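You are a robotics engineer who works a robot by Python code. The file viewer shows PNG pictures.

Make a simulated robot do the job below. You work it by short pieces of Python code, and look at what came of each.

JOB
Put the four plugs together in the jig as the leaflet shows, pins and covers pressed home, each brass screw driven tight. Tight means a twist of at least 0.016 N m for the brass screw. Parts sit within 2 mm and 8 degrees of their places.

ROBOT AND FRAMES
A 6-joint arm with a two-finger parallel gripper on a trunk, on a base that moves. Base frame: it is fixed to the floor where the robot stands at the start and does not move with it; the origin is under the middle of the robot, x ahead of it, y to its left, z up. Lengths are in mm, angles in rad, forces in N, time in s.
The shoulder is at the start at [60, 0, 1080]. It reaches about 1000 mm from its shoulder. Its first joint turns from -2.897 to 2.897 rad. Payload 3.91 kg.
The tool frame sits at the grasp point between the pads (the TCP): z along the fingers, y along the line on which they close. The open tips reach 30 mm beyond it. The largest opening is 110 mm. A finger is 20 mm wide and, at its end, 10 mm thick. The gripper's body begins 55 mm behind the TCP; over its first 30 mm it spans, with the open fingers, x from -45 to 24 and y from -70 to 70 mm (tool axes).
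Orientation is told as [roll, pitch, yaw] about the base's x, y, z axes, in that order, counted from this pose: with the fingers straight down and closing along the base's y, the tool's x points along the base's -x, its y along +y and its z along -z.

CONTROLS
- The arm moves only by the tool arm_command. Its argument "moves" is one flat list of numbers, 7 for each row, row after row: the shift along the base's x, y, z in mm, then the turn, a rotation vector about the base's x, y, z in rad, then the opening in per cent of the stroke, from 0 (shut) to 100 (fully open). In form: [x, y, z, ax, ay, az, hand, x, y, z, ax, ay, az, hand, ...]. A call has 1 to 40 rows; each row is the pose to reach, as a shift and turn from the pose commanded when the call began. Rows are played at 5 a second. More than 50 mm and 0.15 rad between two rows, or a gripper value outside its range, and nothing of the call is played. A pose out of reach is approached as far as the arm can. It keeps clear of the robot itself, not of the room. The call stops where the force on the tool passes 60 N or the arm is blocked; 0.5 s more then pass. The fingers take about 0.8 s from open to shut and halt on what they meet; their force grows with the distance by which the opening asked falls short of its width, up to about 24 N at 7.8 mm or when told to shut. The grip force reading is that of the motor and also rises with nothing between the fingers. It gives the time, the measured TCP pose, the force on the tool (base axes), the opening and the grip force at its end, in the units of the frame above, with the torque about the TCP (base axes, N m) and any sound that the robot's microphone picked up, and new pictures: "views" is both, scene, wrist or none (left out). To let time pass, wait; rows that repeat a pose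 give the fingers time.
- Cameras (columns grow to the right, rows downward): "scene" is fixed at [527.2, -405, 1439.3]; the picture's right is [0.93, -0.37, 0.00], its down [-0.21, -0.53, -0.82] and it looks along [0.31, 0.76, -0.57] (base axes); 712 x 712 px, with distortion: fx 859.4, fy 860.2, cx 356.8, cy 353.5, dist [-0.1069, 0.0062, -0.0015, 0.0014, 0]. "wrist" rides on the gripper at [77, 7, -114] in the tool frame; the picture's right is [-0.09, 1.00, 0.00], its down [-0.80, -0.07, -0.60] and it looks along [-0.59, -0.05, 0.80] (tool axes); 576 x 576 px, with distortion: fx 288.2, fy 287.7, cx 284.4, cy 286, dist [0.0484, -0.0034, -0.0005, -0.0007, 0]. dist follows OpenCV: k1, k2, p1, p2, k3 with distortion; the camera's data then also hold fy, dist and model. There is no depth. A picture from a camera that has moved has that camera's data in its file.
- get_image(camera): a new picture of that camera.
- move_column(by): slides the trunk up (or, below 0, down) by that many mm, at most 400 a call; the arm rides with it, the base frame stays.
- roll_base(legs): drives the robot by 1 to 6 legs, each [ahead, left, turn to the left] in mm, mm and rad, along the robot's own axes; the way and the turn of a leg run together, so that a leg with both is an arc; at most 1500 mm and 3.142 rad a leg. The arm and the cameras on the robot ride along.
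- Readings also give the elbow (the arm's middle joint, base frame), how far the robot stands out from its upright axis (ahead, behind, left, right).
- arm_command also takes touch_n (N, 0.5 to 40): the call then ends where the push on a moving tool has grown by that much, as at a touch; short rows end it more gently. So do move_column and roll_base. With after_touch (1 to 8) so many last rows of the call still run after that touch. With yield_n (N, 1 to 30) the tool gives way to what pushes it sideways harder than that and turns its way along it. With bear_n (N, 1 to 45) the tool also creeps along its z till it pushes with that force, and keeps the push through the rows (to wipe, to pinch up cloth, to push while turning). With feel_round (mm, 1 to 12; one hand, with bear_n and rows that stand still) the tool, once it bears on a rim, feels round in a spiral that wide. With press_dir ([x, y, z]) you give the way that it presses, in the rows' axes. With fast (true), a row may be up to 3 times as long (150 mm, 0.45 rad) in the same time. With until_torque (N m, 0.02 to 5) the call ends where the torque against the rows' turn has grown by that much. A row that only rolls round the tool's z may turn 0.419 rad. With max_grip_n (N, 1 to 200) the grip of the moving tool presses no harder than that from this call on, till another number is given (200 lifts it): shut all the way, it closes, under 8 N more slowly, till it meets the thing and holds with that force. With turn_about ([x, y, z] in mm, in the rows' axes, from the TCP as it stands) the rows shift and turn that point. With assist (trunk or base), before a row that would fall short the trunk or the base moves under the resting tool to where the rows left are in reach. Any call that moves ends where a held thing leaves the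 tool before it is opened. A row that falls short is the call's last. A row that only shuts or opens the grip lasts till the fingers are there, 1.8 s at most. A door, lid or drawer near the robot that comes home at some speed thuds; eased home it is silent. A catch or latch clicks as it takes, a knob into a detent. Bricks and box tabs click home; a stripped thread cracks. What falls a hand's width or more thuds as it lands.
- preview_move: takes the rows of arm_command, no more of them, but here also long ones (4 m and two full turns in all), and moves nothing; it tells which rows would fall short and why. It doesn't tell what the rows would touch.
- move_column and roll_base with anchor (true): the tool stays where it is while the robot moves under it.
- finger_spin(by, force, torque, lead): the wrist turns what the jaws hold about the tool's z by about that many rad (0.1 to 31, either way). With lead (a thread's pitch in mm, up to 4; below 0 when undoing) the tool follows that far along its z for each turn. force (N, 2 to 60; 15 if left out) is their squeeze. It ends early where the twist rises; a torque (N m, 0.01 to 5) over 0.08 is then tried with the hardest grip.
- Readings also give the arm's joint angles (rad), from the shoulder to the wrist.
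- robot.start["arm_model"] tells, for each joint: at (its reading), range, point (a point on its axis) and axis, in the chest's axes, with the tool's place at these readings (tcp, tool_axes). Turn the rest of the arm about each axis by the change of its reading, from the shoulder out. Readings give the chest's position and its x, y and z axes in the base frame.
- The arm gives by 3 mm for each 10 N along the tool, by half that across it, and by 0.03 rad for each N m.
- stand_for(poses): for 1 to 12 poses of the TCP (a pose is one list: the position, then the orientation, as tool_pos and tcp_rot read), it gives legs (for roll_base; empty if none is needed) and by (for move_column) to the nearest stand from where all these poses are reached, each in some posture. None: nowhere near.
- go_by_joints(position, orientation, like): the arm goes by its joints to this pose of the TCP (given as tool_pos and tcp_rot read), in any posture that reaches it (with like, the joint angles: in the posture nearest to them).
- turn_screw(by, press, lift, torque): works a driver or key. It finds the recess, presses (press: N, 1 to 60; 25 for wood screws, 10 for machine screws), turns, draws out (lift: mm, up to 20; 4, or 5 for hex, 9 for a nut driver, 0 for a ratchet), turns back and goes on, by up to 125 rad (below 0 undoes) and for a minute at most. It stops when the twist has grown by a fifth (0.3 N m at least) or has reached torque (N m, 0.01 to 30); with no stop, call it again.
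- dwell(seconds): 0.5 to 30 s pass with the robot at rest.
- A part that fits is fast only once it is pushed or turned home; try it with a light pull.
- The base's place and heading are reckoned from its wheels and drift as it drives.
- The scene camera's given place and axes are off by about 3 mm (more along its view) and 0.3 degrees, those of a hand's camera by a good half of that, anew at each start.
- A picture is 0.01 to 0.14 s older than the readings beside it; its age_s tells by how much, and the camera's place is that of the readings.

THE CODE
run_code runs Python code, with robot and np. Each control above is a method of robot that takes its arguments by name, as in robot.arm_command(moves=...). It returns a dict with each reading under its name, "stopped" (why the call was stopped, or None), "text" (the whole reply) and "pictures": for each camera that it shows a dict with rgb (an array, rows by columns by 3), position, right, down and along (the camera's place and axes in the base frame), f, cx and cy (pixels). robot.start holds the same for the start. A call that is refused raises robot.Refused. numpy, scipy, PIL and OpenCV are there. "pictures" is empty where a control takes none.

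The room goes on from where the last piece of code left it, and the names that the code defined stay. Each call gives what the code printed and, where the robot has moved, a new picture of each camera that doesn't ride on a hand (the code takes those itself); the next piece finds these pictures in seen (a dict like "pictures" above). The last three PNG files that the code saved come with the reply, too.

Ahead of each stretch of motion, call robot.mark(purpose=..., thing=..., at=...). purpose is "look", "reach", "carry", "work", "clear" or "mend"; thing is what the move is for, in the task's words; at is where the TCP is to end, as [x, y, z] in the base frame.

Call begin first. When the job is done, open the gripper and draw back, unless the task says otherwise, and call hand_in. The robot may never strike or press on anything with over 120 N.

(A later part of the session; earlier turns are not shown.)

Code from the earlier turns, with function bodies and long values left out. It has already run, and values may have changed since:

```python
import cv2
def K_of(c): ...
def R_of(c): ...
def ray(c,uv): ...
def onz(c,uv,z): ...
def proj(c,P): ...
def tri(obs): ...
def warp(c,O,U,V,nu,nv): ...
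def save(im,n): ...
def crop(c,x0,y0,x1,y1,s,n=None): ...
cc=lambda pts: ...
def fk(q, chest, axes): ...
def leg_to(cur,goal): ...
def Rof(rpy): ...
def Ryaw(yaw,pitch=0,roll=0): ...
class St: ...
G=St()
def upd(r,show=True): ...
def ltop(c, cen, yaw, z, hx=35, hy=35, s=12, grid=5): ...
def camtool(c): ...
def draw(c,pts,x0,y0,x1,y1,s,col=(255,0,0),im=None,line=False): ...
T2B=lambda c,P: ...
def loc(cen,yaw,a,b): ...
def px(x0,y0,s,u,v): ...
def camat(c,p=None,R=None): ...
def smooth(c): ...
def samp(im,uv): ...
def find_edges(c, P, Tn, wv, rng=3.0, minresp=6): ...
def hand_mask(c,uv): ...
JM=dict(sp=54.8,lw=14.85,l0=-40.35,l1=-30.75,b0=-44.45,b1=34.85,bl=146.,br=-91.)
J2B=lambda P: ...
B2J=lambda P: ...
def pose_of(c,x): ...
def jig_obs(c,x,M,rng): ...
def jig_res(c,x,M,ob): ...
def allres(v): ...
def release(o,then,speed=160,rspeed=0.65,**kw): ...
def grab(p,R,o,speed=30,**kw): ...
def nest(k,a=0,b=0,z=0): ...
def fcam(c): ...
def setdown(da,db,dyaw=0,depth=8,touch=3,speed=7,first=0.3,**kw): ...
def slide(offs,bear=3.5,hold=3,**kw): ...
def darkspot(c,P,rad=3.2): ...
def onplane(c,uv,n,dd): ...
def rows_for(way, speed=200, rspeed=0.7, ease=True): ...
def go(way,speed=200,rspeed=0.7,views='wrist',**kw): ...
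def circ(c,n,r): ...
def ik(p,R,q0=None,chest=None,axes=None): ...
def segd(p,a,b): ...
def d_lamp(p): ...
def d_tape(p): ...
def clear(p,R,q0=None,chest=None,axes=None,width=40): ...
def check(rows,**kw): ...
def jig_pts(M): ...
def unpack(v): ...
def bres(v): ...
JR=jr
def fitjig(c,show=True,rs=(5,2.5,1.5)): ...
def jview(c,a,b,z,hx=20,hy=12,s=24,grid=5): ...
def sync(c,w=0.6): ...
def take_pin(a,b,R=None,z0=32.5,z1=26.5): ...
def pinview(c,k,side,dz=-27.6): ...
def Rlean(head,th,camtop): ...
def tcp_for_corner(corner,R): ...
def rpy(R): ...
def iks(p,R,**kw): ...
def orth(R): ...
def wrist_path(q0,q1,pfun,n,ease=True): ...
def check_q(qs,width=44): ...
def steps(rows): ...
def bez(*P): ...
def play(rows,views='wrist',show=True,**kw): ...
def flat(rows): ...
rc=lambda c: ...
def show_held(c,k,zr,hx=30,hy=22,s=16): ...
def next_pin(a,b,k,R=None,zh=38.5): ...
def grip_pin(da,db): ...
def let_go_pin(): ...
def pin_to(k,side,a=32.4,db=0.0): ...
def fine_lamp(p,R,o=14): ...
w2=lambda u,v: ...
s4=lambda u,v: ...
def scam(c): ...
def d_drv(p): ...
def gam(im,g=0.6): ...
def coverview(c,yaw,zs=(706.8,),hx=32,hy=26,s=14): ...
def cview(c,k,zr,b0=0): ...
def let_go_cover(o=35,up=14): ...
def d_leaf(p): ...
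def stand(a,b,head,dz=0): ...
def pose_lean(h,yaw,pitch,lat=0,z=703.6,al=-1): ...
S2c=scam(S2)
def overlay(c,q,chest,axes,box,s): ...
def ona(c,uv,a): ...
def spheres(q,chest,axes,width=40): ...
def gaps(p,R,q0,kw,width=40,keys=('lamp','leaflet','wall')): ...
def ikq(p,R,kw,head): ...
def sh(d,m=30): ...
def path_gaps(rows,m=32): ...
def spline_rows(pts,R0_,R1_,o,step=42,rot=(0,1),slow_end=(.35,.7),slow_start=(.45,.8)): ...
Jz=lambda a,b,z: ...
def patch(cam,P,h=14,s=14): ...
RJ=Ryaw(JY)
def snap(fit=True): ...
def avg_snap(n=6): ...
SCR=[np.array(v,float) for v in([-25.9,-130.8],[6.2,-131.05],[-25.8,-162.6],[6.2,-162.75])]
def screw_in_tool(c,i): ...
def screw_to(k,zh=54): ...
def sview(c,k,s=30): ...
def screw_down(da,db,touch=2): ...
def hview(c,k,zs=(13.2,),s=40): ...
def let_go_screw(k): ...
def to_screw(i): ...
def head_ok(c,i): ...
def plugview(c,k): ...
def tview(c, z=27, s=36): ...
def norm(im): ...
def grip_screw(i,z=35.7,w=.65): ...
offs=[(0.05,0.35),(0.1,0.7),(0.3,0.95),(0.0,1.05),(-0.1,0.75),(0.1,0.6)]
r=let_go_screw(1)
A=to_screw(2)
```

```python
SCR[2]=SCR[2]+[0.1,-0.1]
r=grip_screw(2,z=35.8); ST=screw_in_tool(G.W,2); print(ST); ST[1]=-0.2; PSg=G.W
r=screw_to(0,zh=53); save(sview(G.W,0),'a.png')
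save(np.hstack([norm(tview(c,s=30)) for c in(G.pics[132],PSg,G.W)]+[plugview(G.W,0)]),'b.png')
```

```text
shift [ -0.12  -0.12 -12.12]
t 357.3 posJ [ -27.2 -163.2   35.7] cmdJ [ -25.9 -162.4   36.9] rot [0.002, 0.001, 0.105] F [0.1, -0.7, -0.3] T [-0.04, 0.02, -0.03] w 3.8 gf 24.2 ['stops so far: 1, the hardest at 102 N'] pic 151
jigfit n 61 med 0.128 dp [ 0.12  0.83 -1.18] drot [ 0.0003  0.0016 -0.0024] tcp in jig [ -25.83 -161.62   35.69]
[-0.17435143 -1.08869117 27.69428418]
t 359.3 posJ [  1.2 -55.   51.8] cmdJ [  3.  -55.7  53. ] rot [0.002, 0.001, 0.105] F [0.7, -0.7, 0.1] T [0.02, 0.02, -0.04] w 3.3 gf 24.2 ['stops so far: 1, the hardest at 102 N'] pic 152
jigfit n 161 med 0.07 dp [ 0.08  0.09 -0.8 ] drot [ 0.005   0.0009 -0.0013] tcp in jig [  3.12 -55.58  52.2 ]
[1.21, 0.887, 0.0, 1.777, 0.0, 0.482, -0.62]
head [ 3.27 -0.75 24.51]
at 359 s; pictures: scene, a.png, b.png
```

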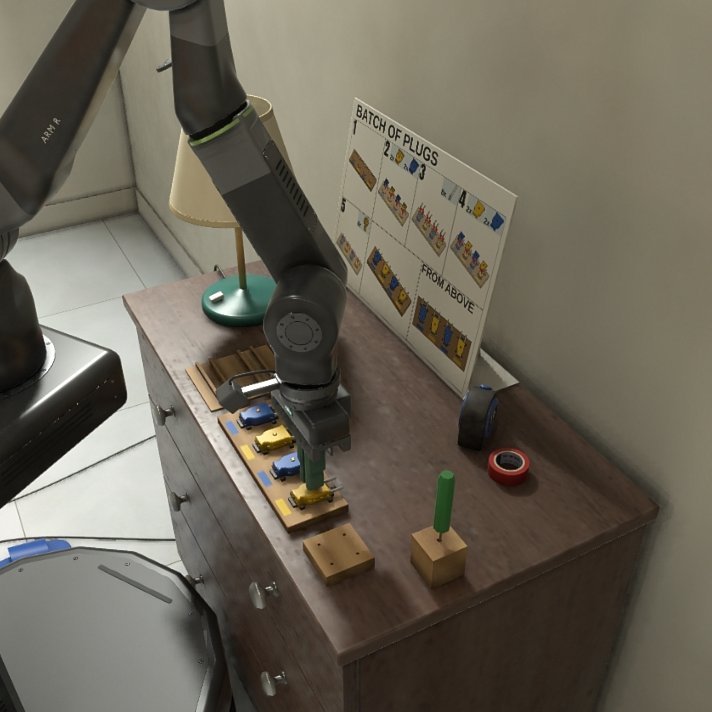

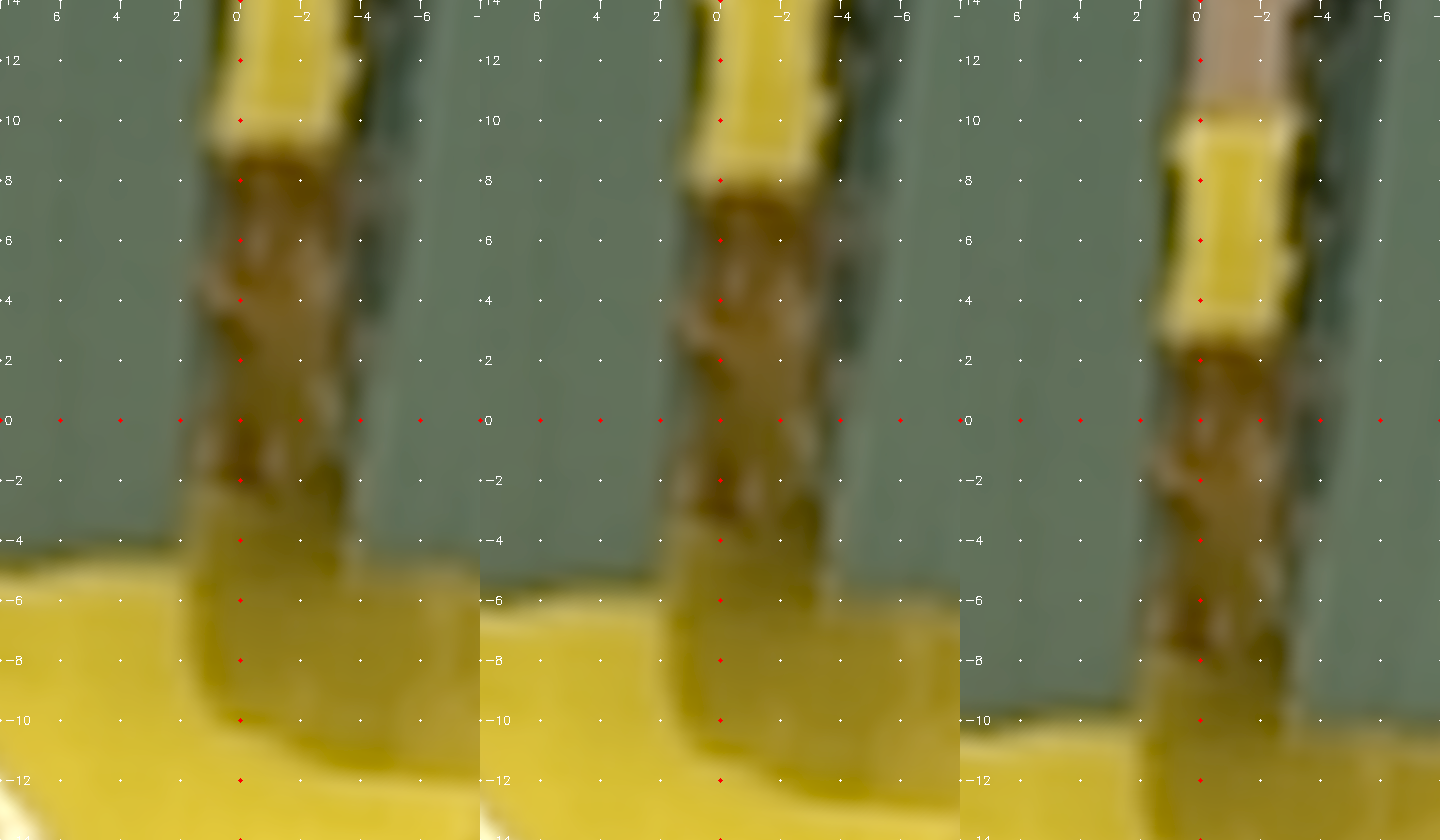

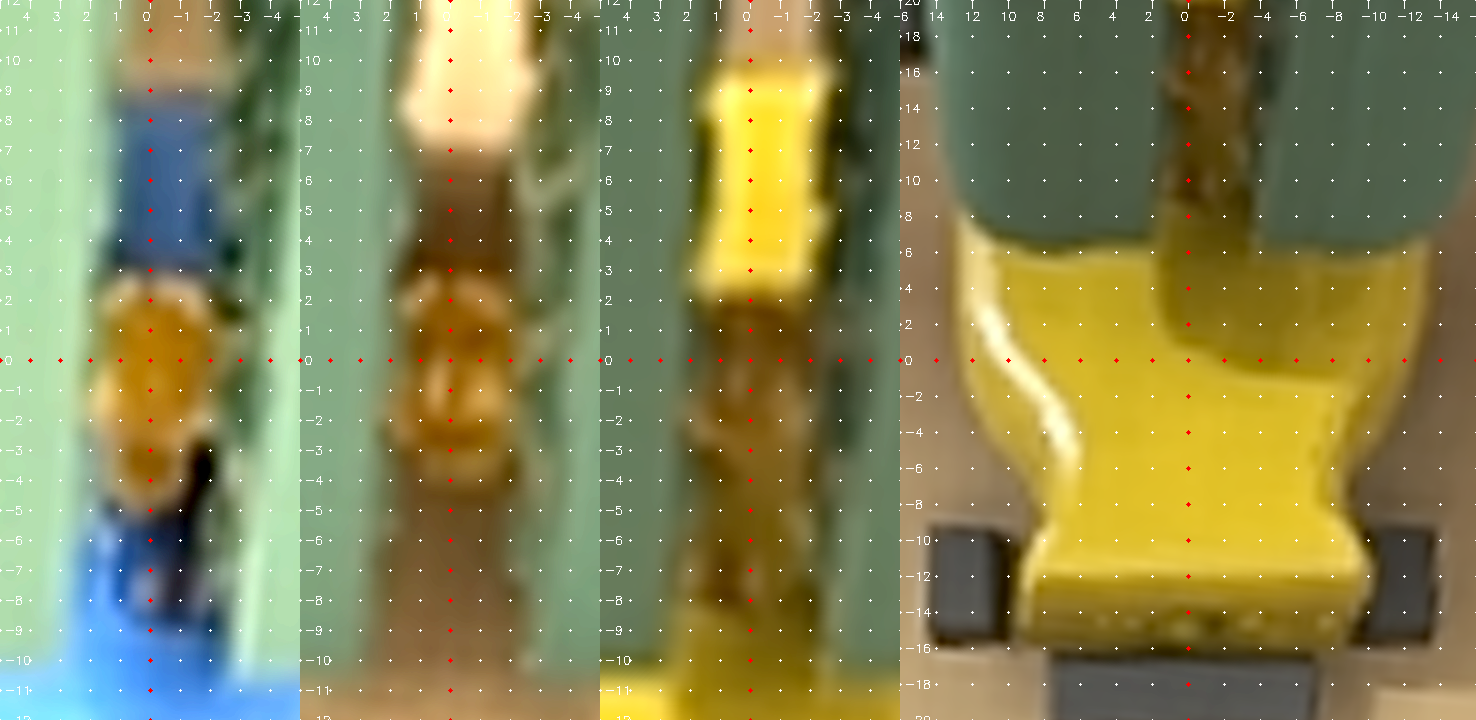

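```python
cs=np.mean([robot.get_image(camera='wrist')['pictures']['wrist']['rgb'].astype(float) for i in range(16)],0)
def ratio_view(rgb,c,z=27,s=40):
    out=[]
    d=dict(c); 
    for f in (lambda x:np.clip((x-8)*3.0,0,255), lambda x:np.repeat(np.clip((x[...,0]/(x[...,1]+1)-0.95)*420,0,255)[...,None],3,2)):
        d['rgb']=f(rgb).astype(np.uint8); out.append(tview(d,z,s))
    return np.hstack(out)
save(np.hstack([ratio_view(cs,G.W),ratio_view(G.pics[139]['rgb'].astype(float),G.pics[139])]),'a.png')
sc=np.mean([robot.get_image(camera='scene')['pictures']['scene']['rgb'].astype(float) for i in range(8)],0).astype(np.uint8)
save(cv2.resize(sc[470:515,290:340],None,fx=20,fy=20,interpolation=cv2.INTER_LANCZOS4),'b.png')
```

```text
at 359 s; pictures: a.png, b.png
```

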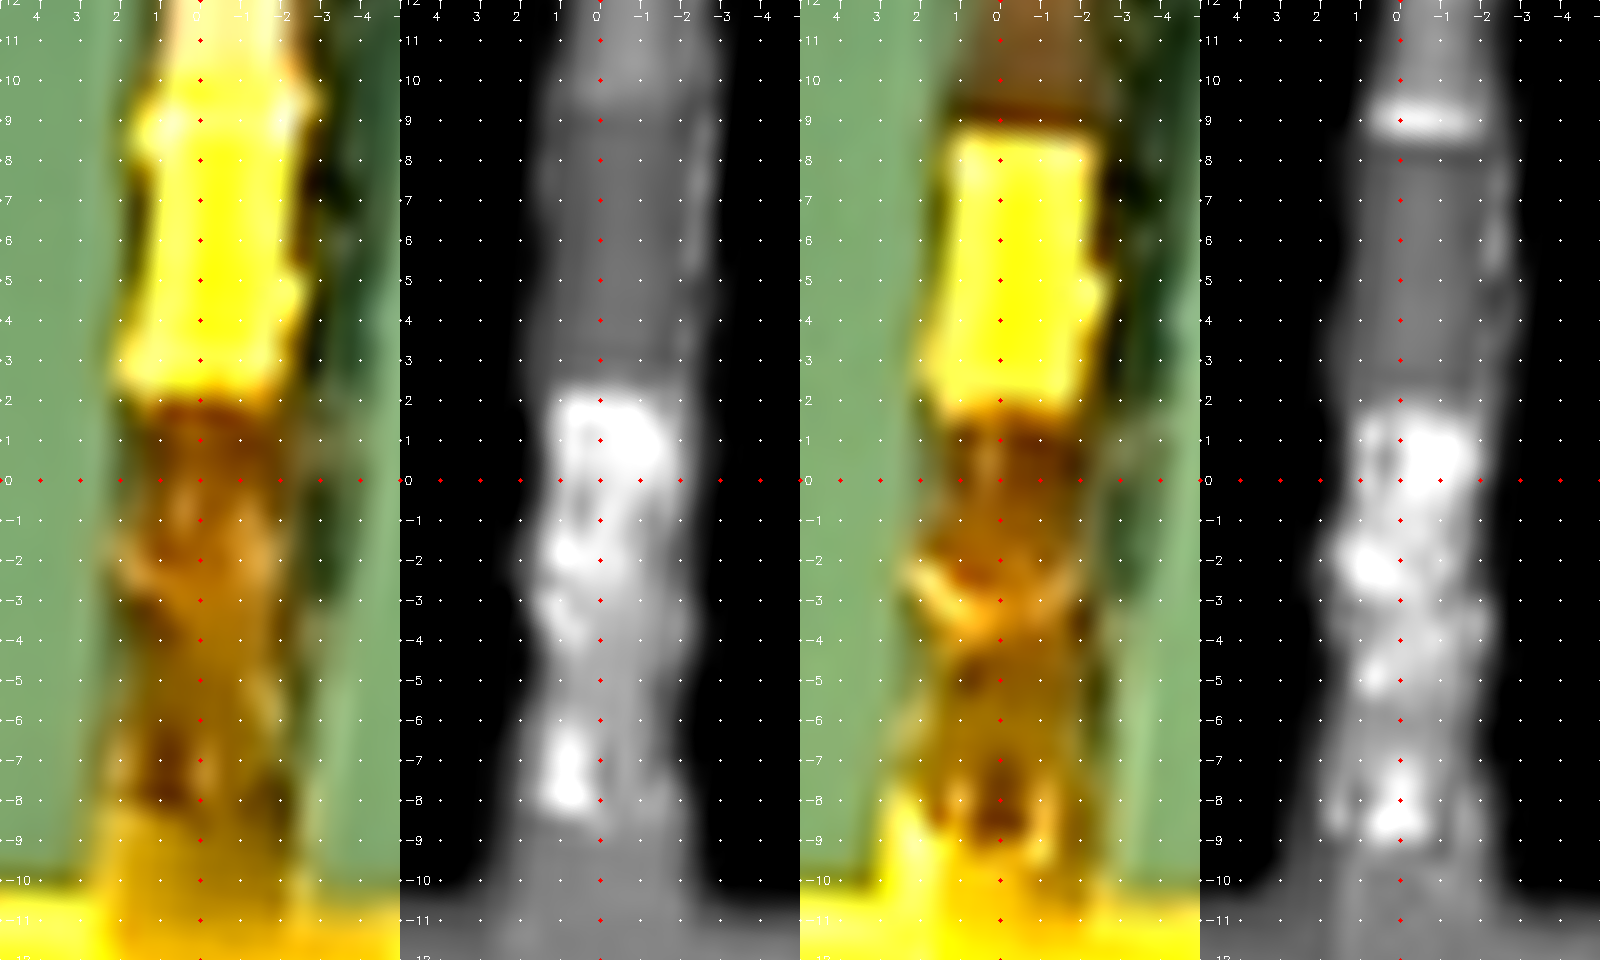

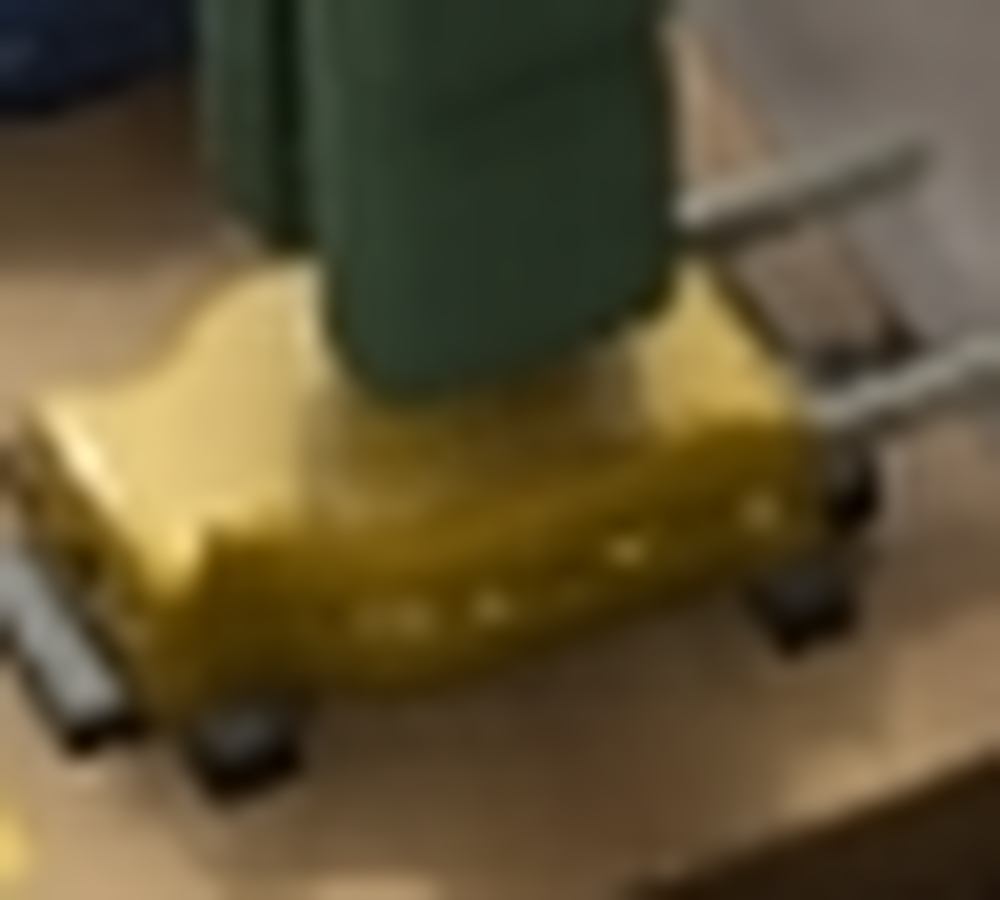

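```python
t=J2B([-4,-6,55]); robot.mark(purpose='look',thing='brass screw',at=list(t))
r=go([(t,RJ,0)],speed=100); fitjig(G.W); avg_snap(10)
save(np.hstack([norm(tview(c,s=40)) for c in(G.pics[132],G.pics[146],G.W)]),'a.png')
```

```text
t 360.5 posJ [-5.  -6.1 53.7] cmdJ [-4. -6. 55.] rot [0.002, 0.001, 0.107] F [0.2, -0.3, 0.1] T [-0.01, -0.04, -0.01] w 3.3 gf 24.3 ['stops so far: 1, the hardest at 102 N'] pic 153
jigfit n 213 med 0.069 dp [-0.03 -0.13 -0.89] drot [ 0.0023  0.0025 -0.0014] tcp in jig [-4.03 -6.13 54.11]
at 361 s; pictures: scene, a.png
```

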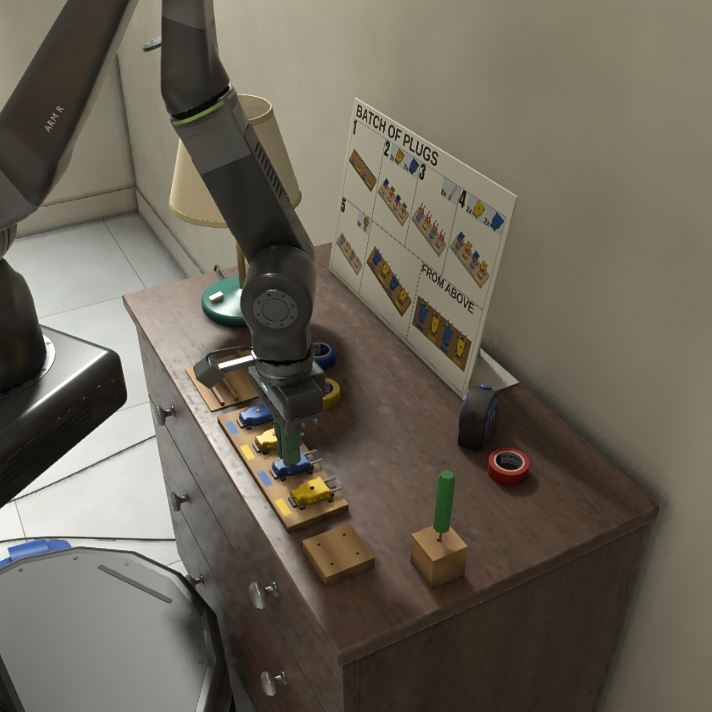

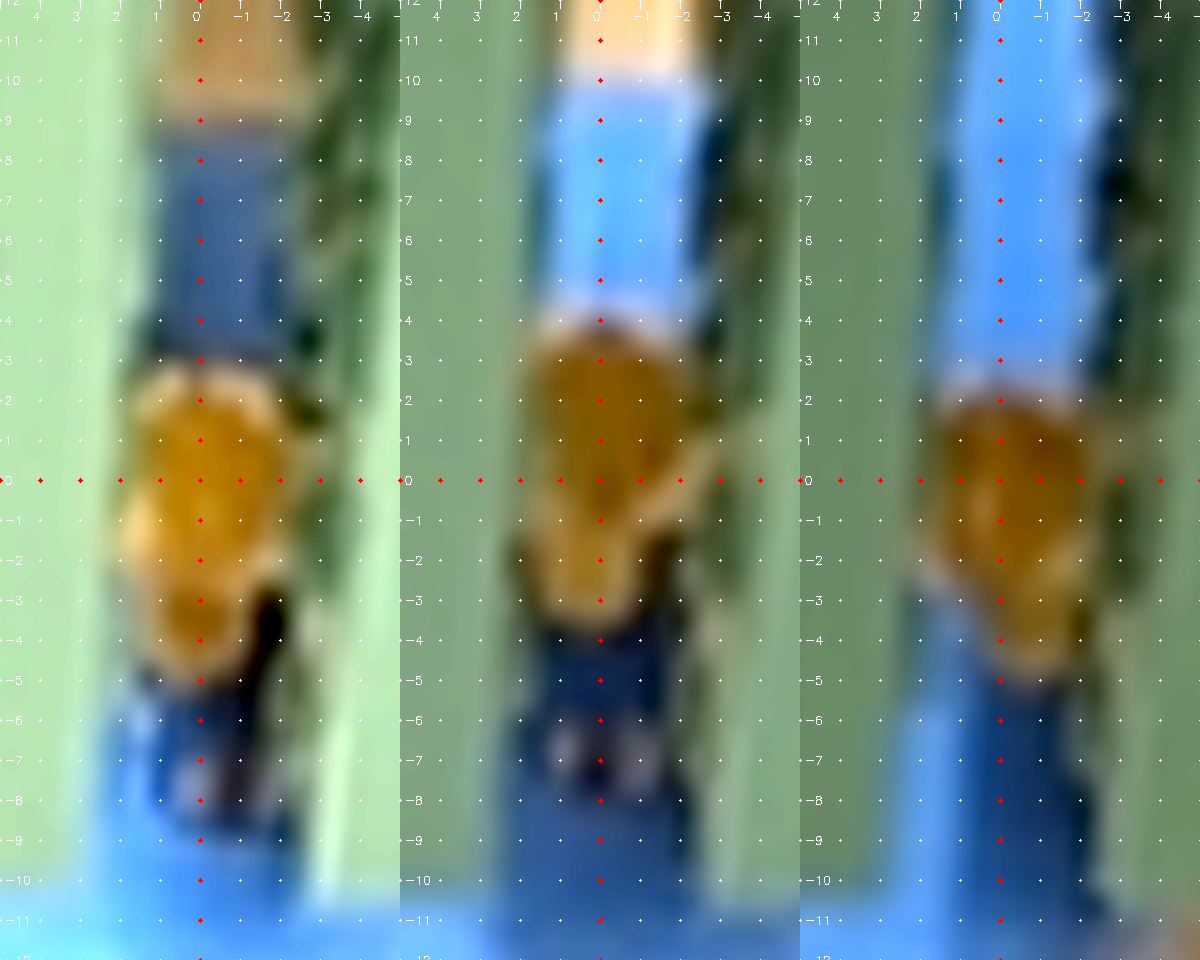

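```python
ST=np.array([0.0,-0.2,27.6]); TIP=ST+[0,-1.0,6.8]
t=nest(0,3.05,-0.45+1.2,51); robot.mark(purpose='carry',thing='brass screw',at=list(t-[0,0,8]))
r=go([(t+[0,6,3],RJ,0),(t,RJ,0,30)],speed=100); fitjig(G.W)
tp=B2J(G.W['fp']+G.W['fR']@TIP)-[0,-JM['sp'],0]; print('tip',tp.round(2))
d=np.array([3.05,-0.45])-tp[:2]
z=B2J(G.W['fp'])[2]; p=G.p+JR@np.r_[d*.8,0]
r=play([(p-[0,0,s],G.R,0) for s in [1.0,2.5]+list(np.arange(3.8,z-43.2+2.5,1.2))],touch_n=2); fitjig(G.W); avg_snap(3)
print('tip',(B2J(G.W['fp']+G.W['fR']@TIP)-[0,-JM['sp'],0]).round(2))
save(sview(G.W,0),'a.png'); save(plugview(G.W,0),'b.png')
```

```text
t 362.0 posJ [  0.9 -54.5  51.8] cmdJ [  3.  -54.1  51. ] rot [0.002, 0.003, 0.107] F [-0.6, 0.0, -0.5] T [0.01, 0.01, -0.02] w 3.3 gf 23.9 ['stops so far: 1, the hardest at 102 N'] pic 154
jigfit n 161 med 0.068 dp [-0.47  0.46  0.14] drot [ 0.0046  0.002  -0.001 ] tcp in jig [  2.58 -53.68  51.14]
tip [ 2.51  0.17 16.73]
t 363.6 posJ [  1.6 -56.   44.9] cmdJ [  3.5 -54.6  44.9] rot [0.004, 0.003, 0.107] F [0.6, -0.3, -0.1] T [0.0, 0.01, -0.01] w 3.3 gf 24.0 ['stops so far: 1, the hardest at 102 N', 'stopped in row 6: the force on the tool changed by as much as was aske'] pic 155
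jigfit n 160 med 0.077 dp [-0.18 -0.17  1.04] drot [ 0.0056  0.0014 -0.001 ] tcp in jig [  3.31 -54.8   45.96]
tip [ 3.26 -0.92 11.55]
head [ 3.27  0.04 18.36]
at 364 s; pictures: scene, a.png, b.png
```

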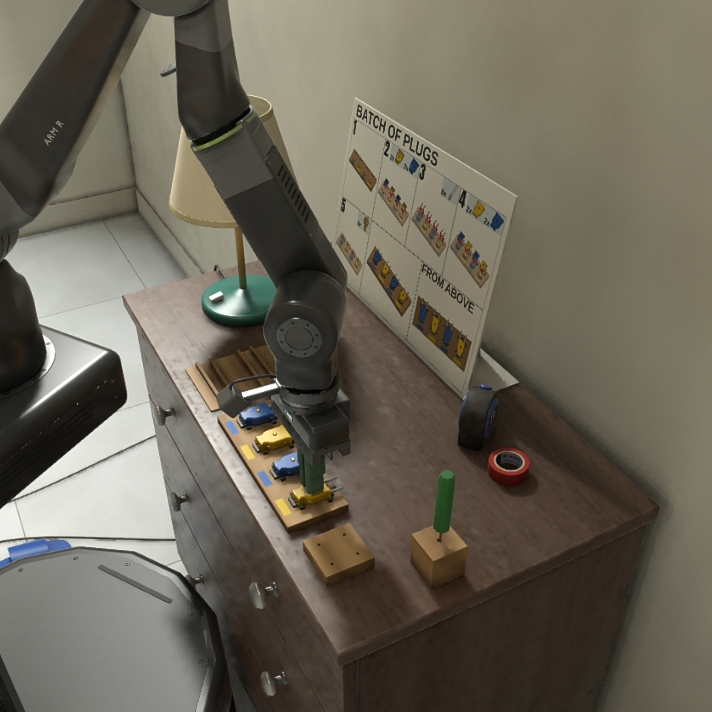

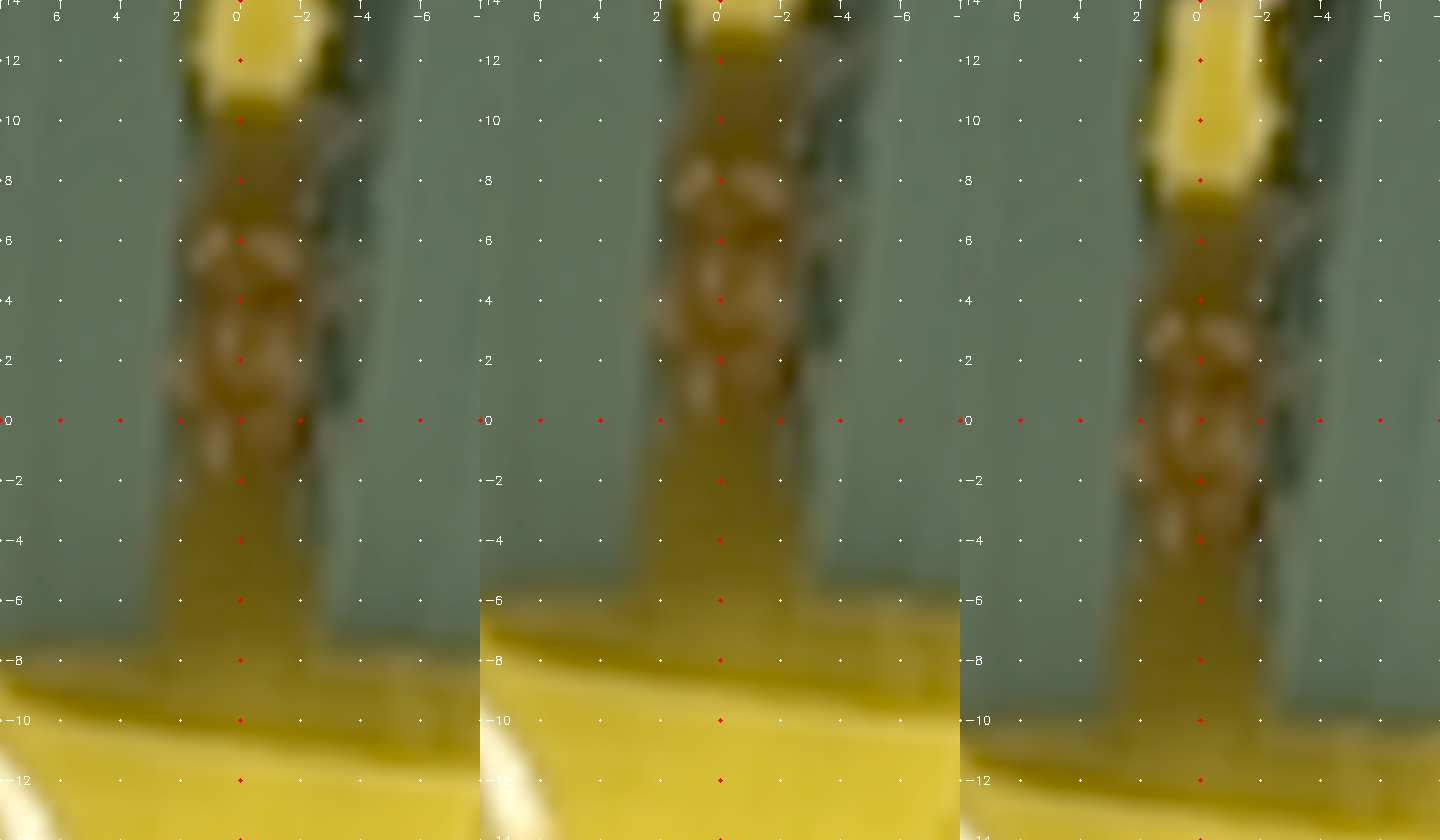

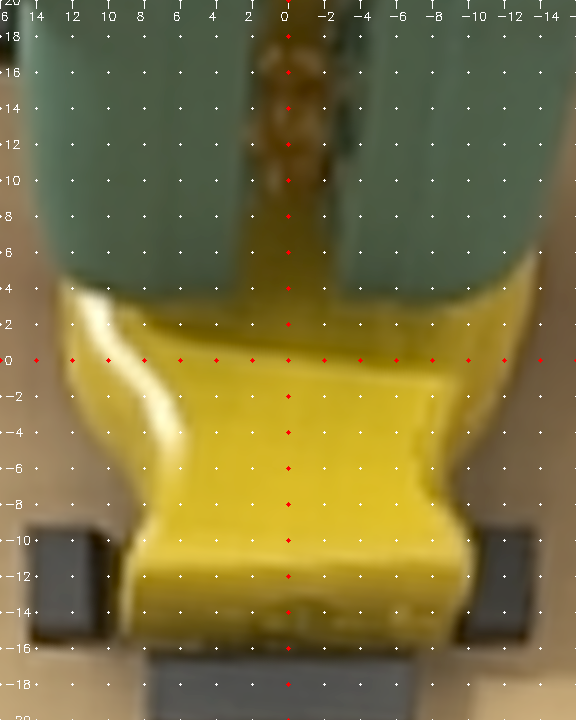

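```python
offs=[(0.3,0.2),(0.65,0.4),(0.8,0.8),(0.4,1.1),(-0.1,0.9),(-0.4,0.5),(-0.2,0.1),(0.1,-0.1)]
r=slide(offs,bear=2.5,hold=2); avg_snap(3); print(r.get('heard')); save(sview(G.W,0),'a.png'); save(plugview(G.W,0),'b.png')
```

```text
t 365.8 posJ [  3.5 -55.3  43.7] cmdJ [  3.6 -54.7  43.7] rot [0.004, 0.003, 0.107] F [-1.3, 1.0, 1.1] T [0.02, 0.06, 0.0] w 3.8 gf 23.7 ['mean force: [-1.11, 0.08, 1.7]', 'stops so far: 1, the hardest at 102 N'] pic 156
jigfit n 159 med 0.09 dp [ 0.1  -0.07 -0.44] drot [ 0.0065  0.0026 -0.0008] tcp in jig [  3.68 -54.81  43.27]
None
head [ 3.61  0.06 15.67]
at 366 s; pictures: scene, a.png, b.png
```

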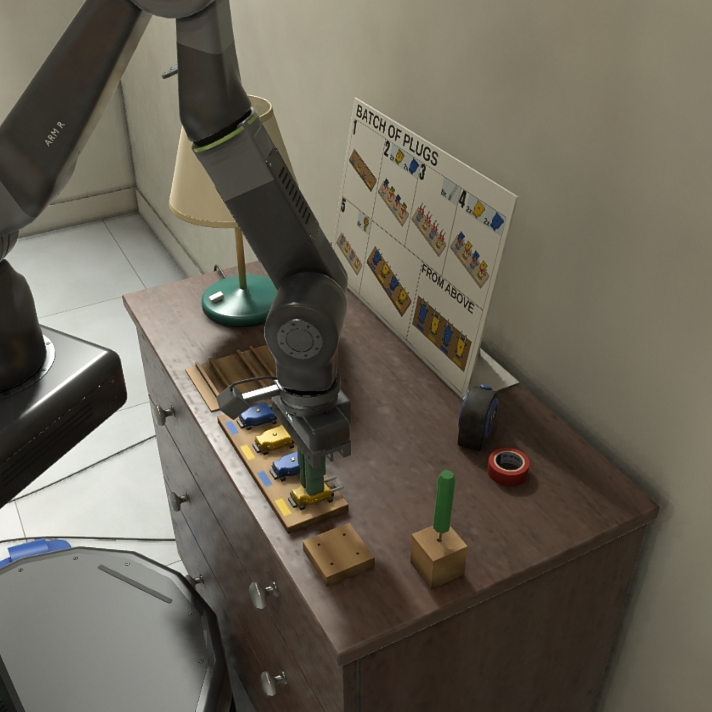

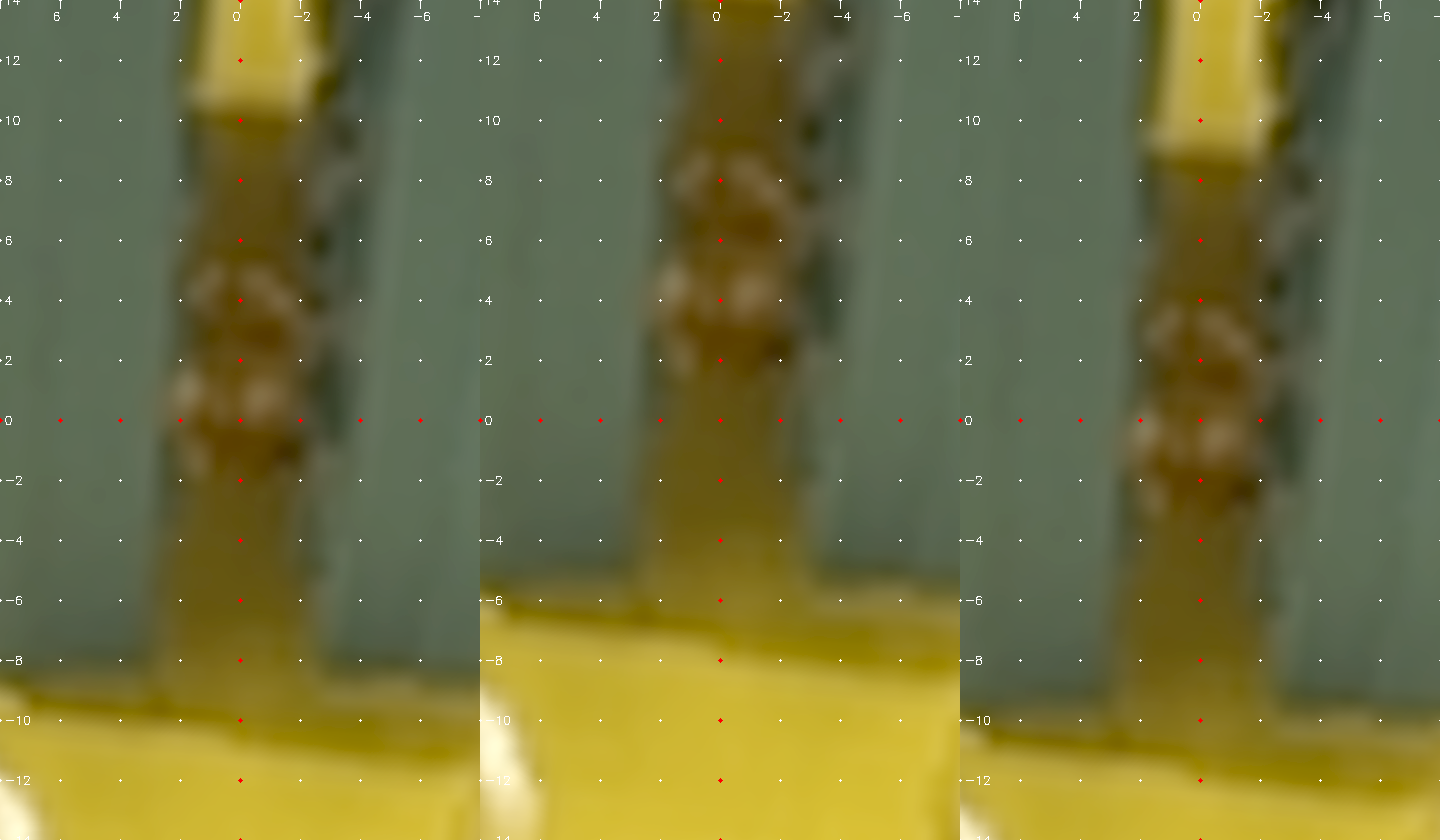

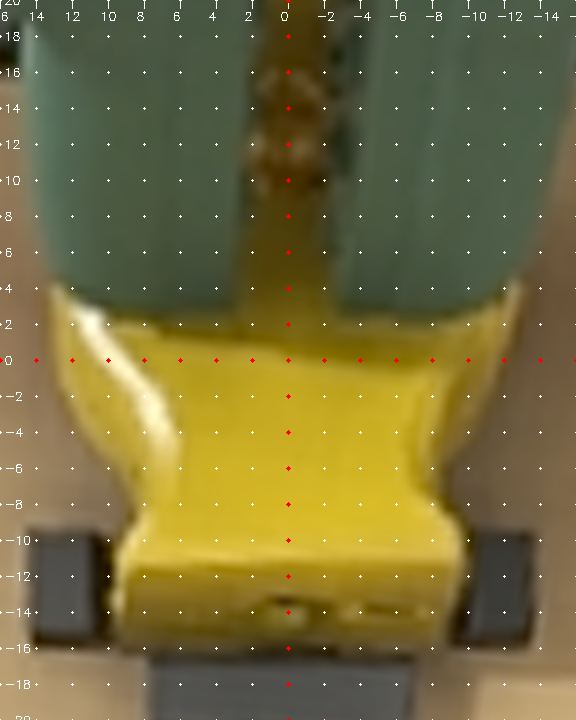

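```python
r=let_go_screw(0)
hv=np.array([843,154,893.])
robot.mark(purpose='reach',thing='driver',at=[843,154,820])
rows=spline_rows([G.p,np.array([775,265,845.]),np.array([822,185,893.]),hv],RJ,RJ,42,step=40); ck=check(rows); print(ck,steps(rows)); assert min(v[0] for v in ck.values())>12
r=play(rows); PD=G.W; avg_snap(3)
crop(PD,200,120,380,330,6,'a.png');
```

```text
t 367.9 posJ [  2.8 -55.6  54.4] cmdJ [  3.6 -54.7  57. ] rot [0.004, -0.001, 0.107] F [-0.4, 0.4, -0.4] T [0.0, 0.03, 0.0] w 11.8 gf 0.0 ['heard: pop', 'stops so far: 1, the hardest at 102 N'] pic 157
jigfit n 160 med 0.078 dp [-0.79 -0.78 -2.23] drot [ 0.007  -0.0013 -0.0007] tcp in jig [  2.79 -55.51  54.78]
pop
{'lamp': (282, 'upper', 0), 'leaflet': (232, 'wrist', 3), 'driver': (13, 'finger', 5), 'tape': (183, 'box', 0), 'wall': (203, 'wrist', 7)} (np.float64(36.9), np.float64(0.0))
t 369.9 posJ [  80.9 -211.8  179.7] cmdJ [  79.7 -212.2  180.2] rot [0.008, 0.001, 0.105] F [-0.2, 0.2, 1.0] T [0.04, 0.01, 0.0] w 41.7 gf 0.1 ['stops so far: 1, the hardest at 102 N'] pic 158
at 370 s; pictures: scene, b.png, a.png
```

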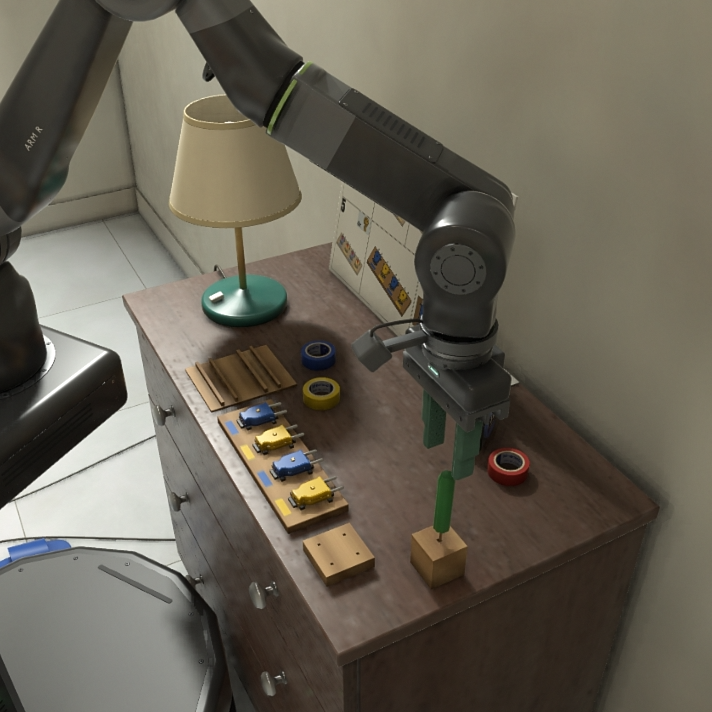

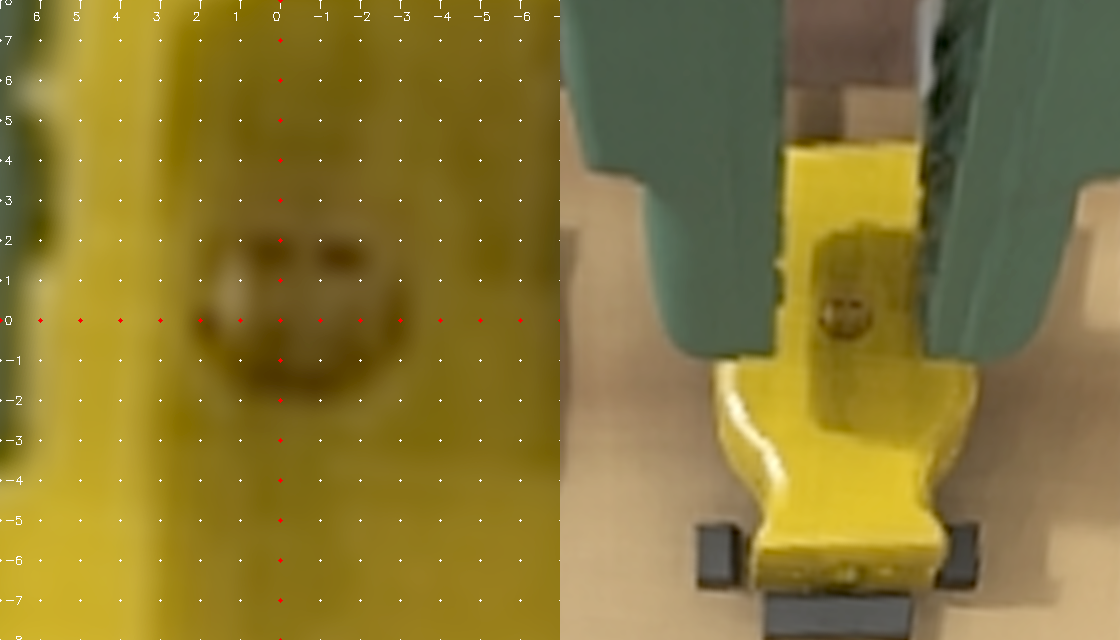

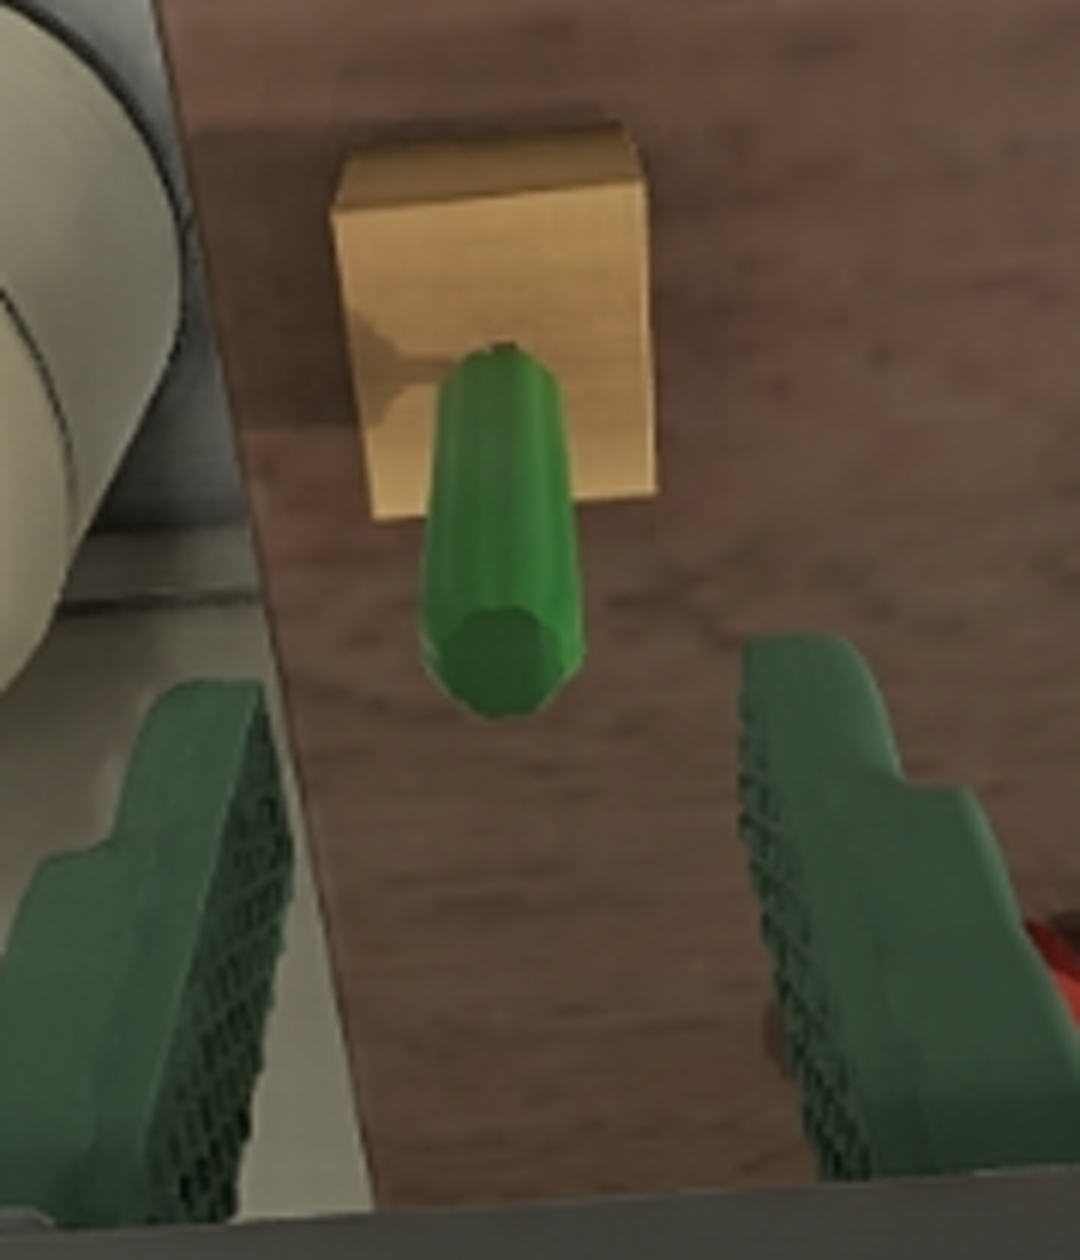

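```python
y=-JM['sp']
save(np.hstack([gam(jview(G.pics[i],-15,y,13.2,hx=12,hy=15,s=16,grid=2),.75) for i in(115,152,156,157)]),'a.png')
sc=np.mean([robot.get_image(camera='scene')['pictures']['scene']['rgb'].astype(float) for i in range(10)],0).round().astype(np.uint8); SN=dict(S2c); SN['rgb']=sc
save(gam(cv2.resize(sc[395:535,225:365],None,fx=9,fy=9,interpolation=cv2.INTER_LANCZOS4),.75),'b.png')
fitjig(PD)
save(gam(jview(PD,5,25,13.2,hx=45,hy=110,s=7),.8),'w.png')
for l in G.log[-8:]: print(l['time'],l.get('heard'),l['ft_force'],l['width'])
```

```text
jigfit n 26 med 0.105 dp [ 1.26  0.07 -0.61] drot [ 0.0078  0.001  -0.005 ] tcp in jig [  80.92 -212.08  179.6 ]
357.3 None [0.1, -0.7, -0.3] 3.8
359.3 None [0.7, -0.7, 0.1] 3.3
360.5 None [0.2, -0.3, 0.1] 3.3
362.0 None [-0.6, 0.0, -0.5] 3.3
363.6 None [0.6, -0.3, -0.1] 3.3
365.8 None [-1.3, 1.0, 1.1] 3.8
367.9 pop [-0.4, 0.4, -0.4] 11.8
369.9 None [-0.2, 0.2, 1.0] 41.7
at 370 s; pictures: a.png, b.png, w.png
```

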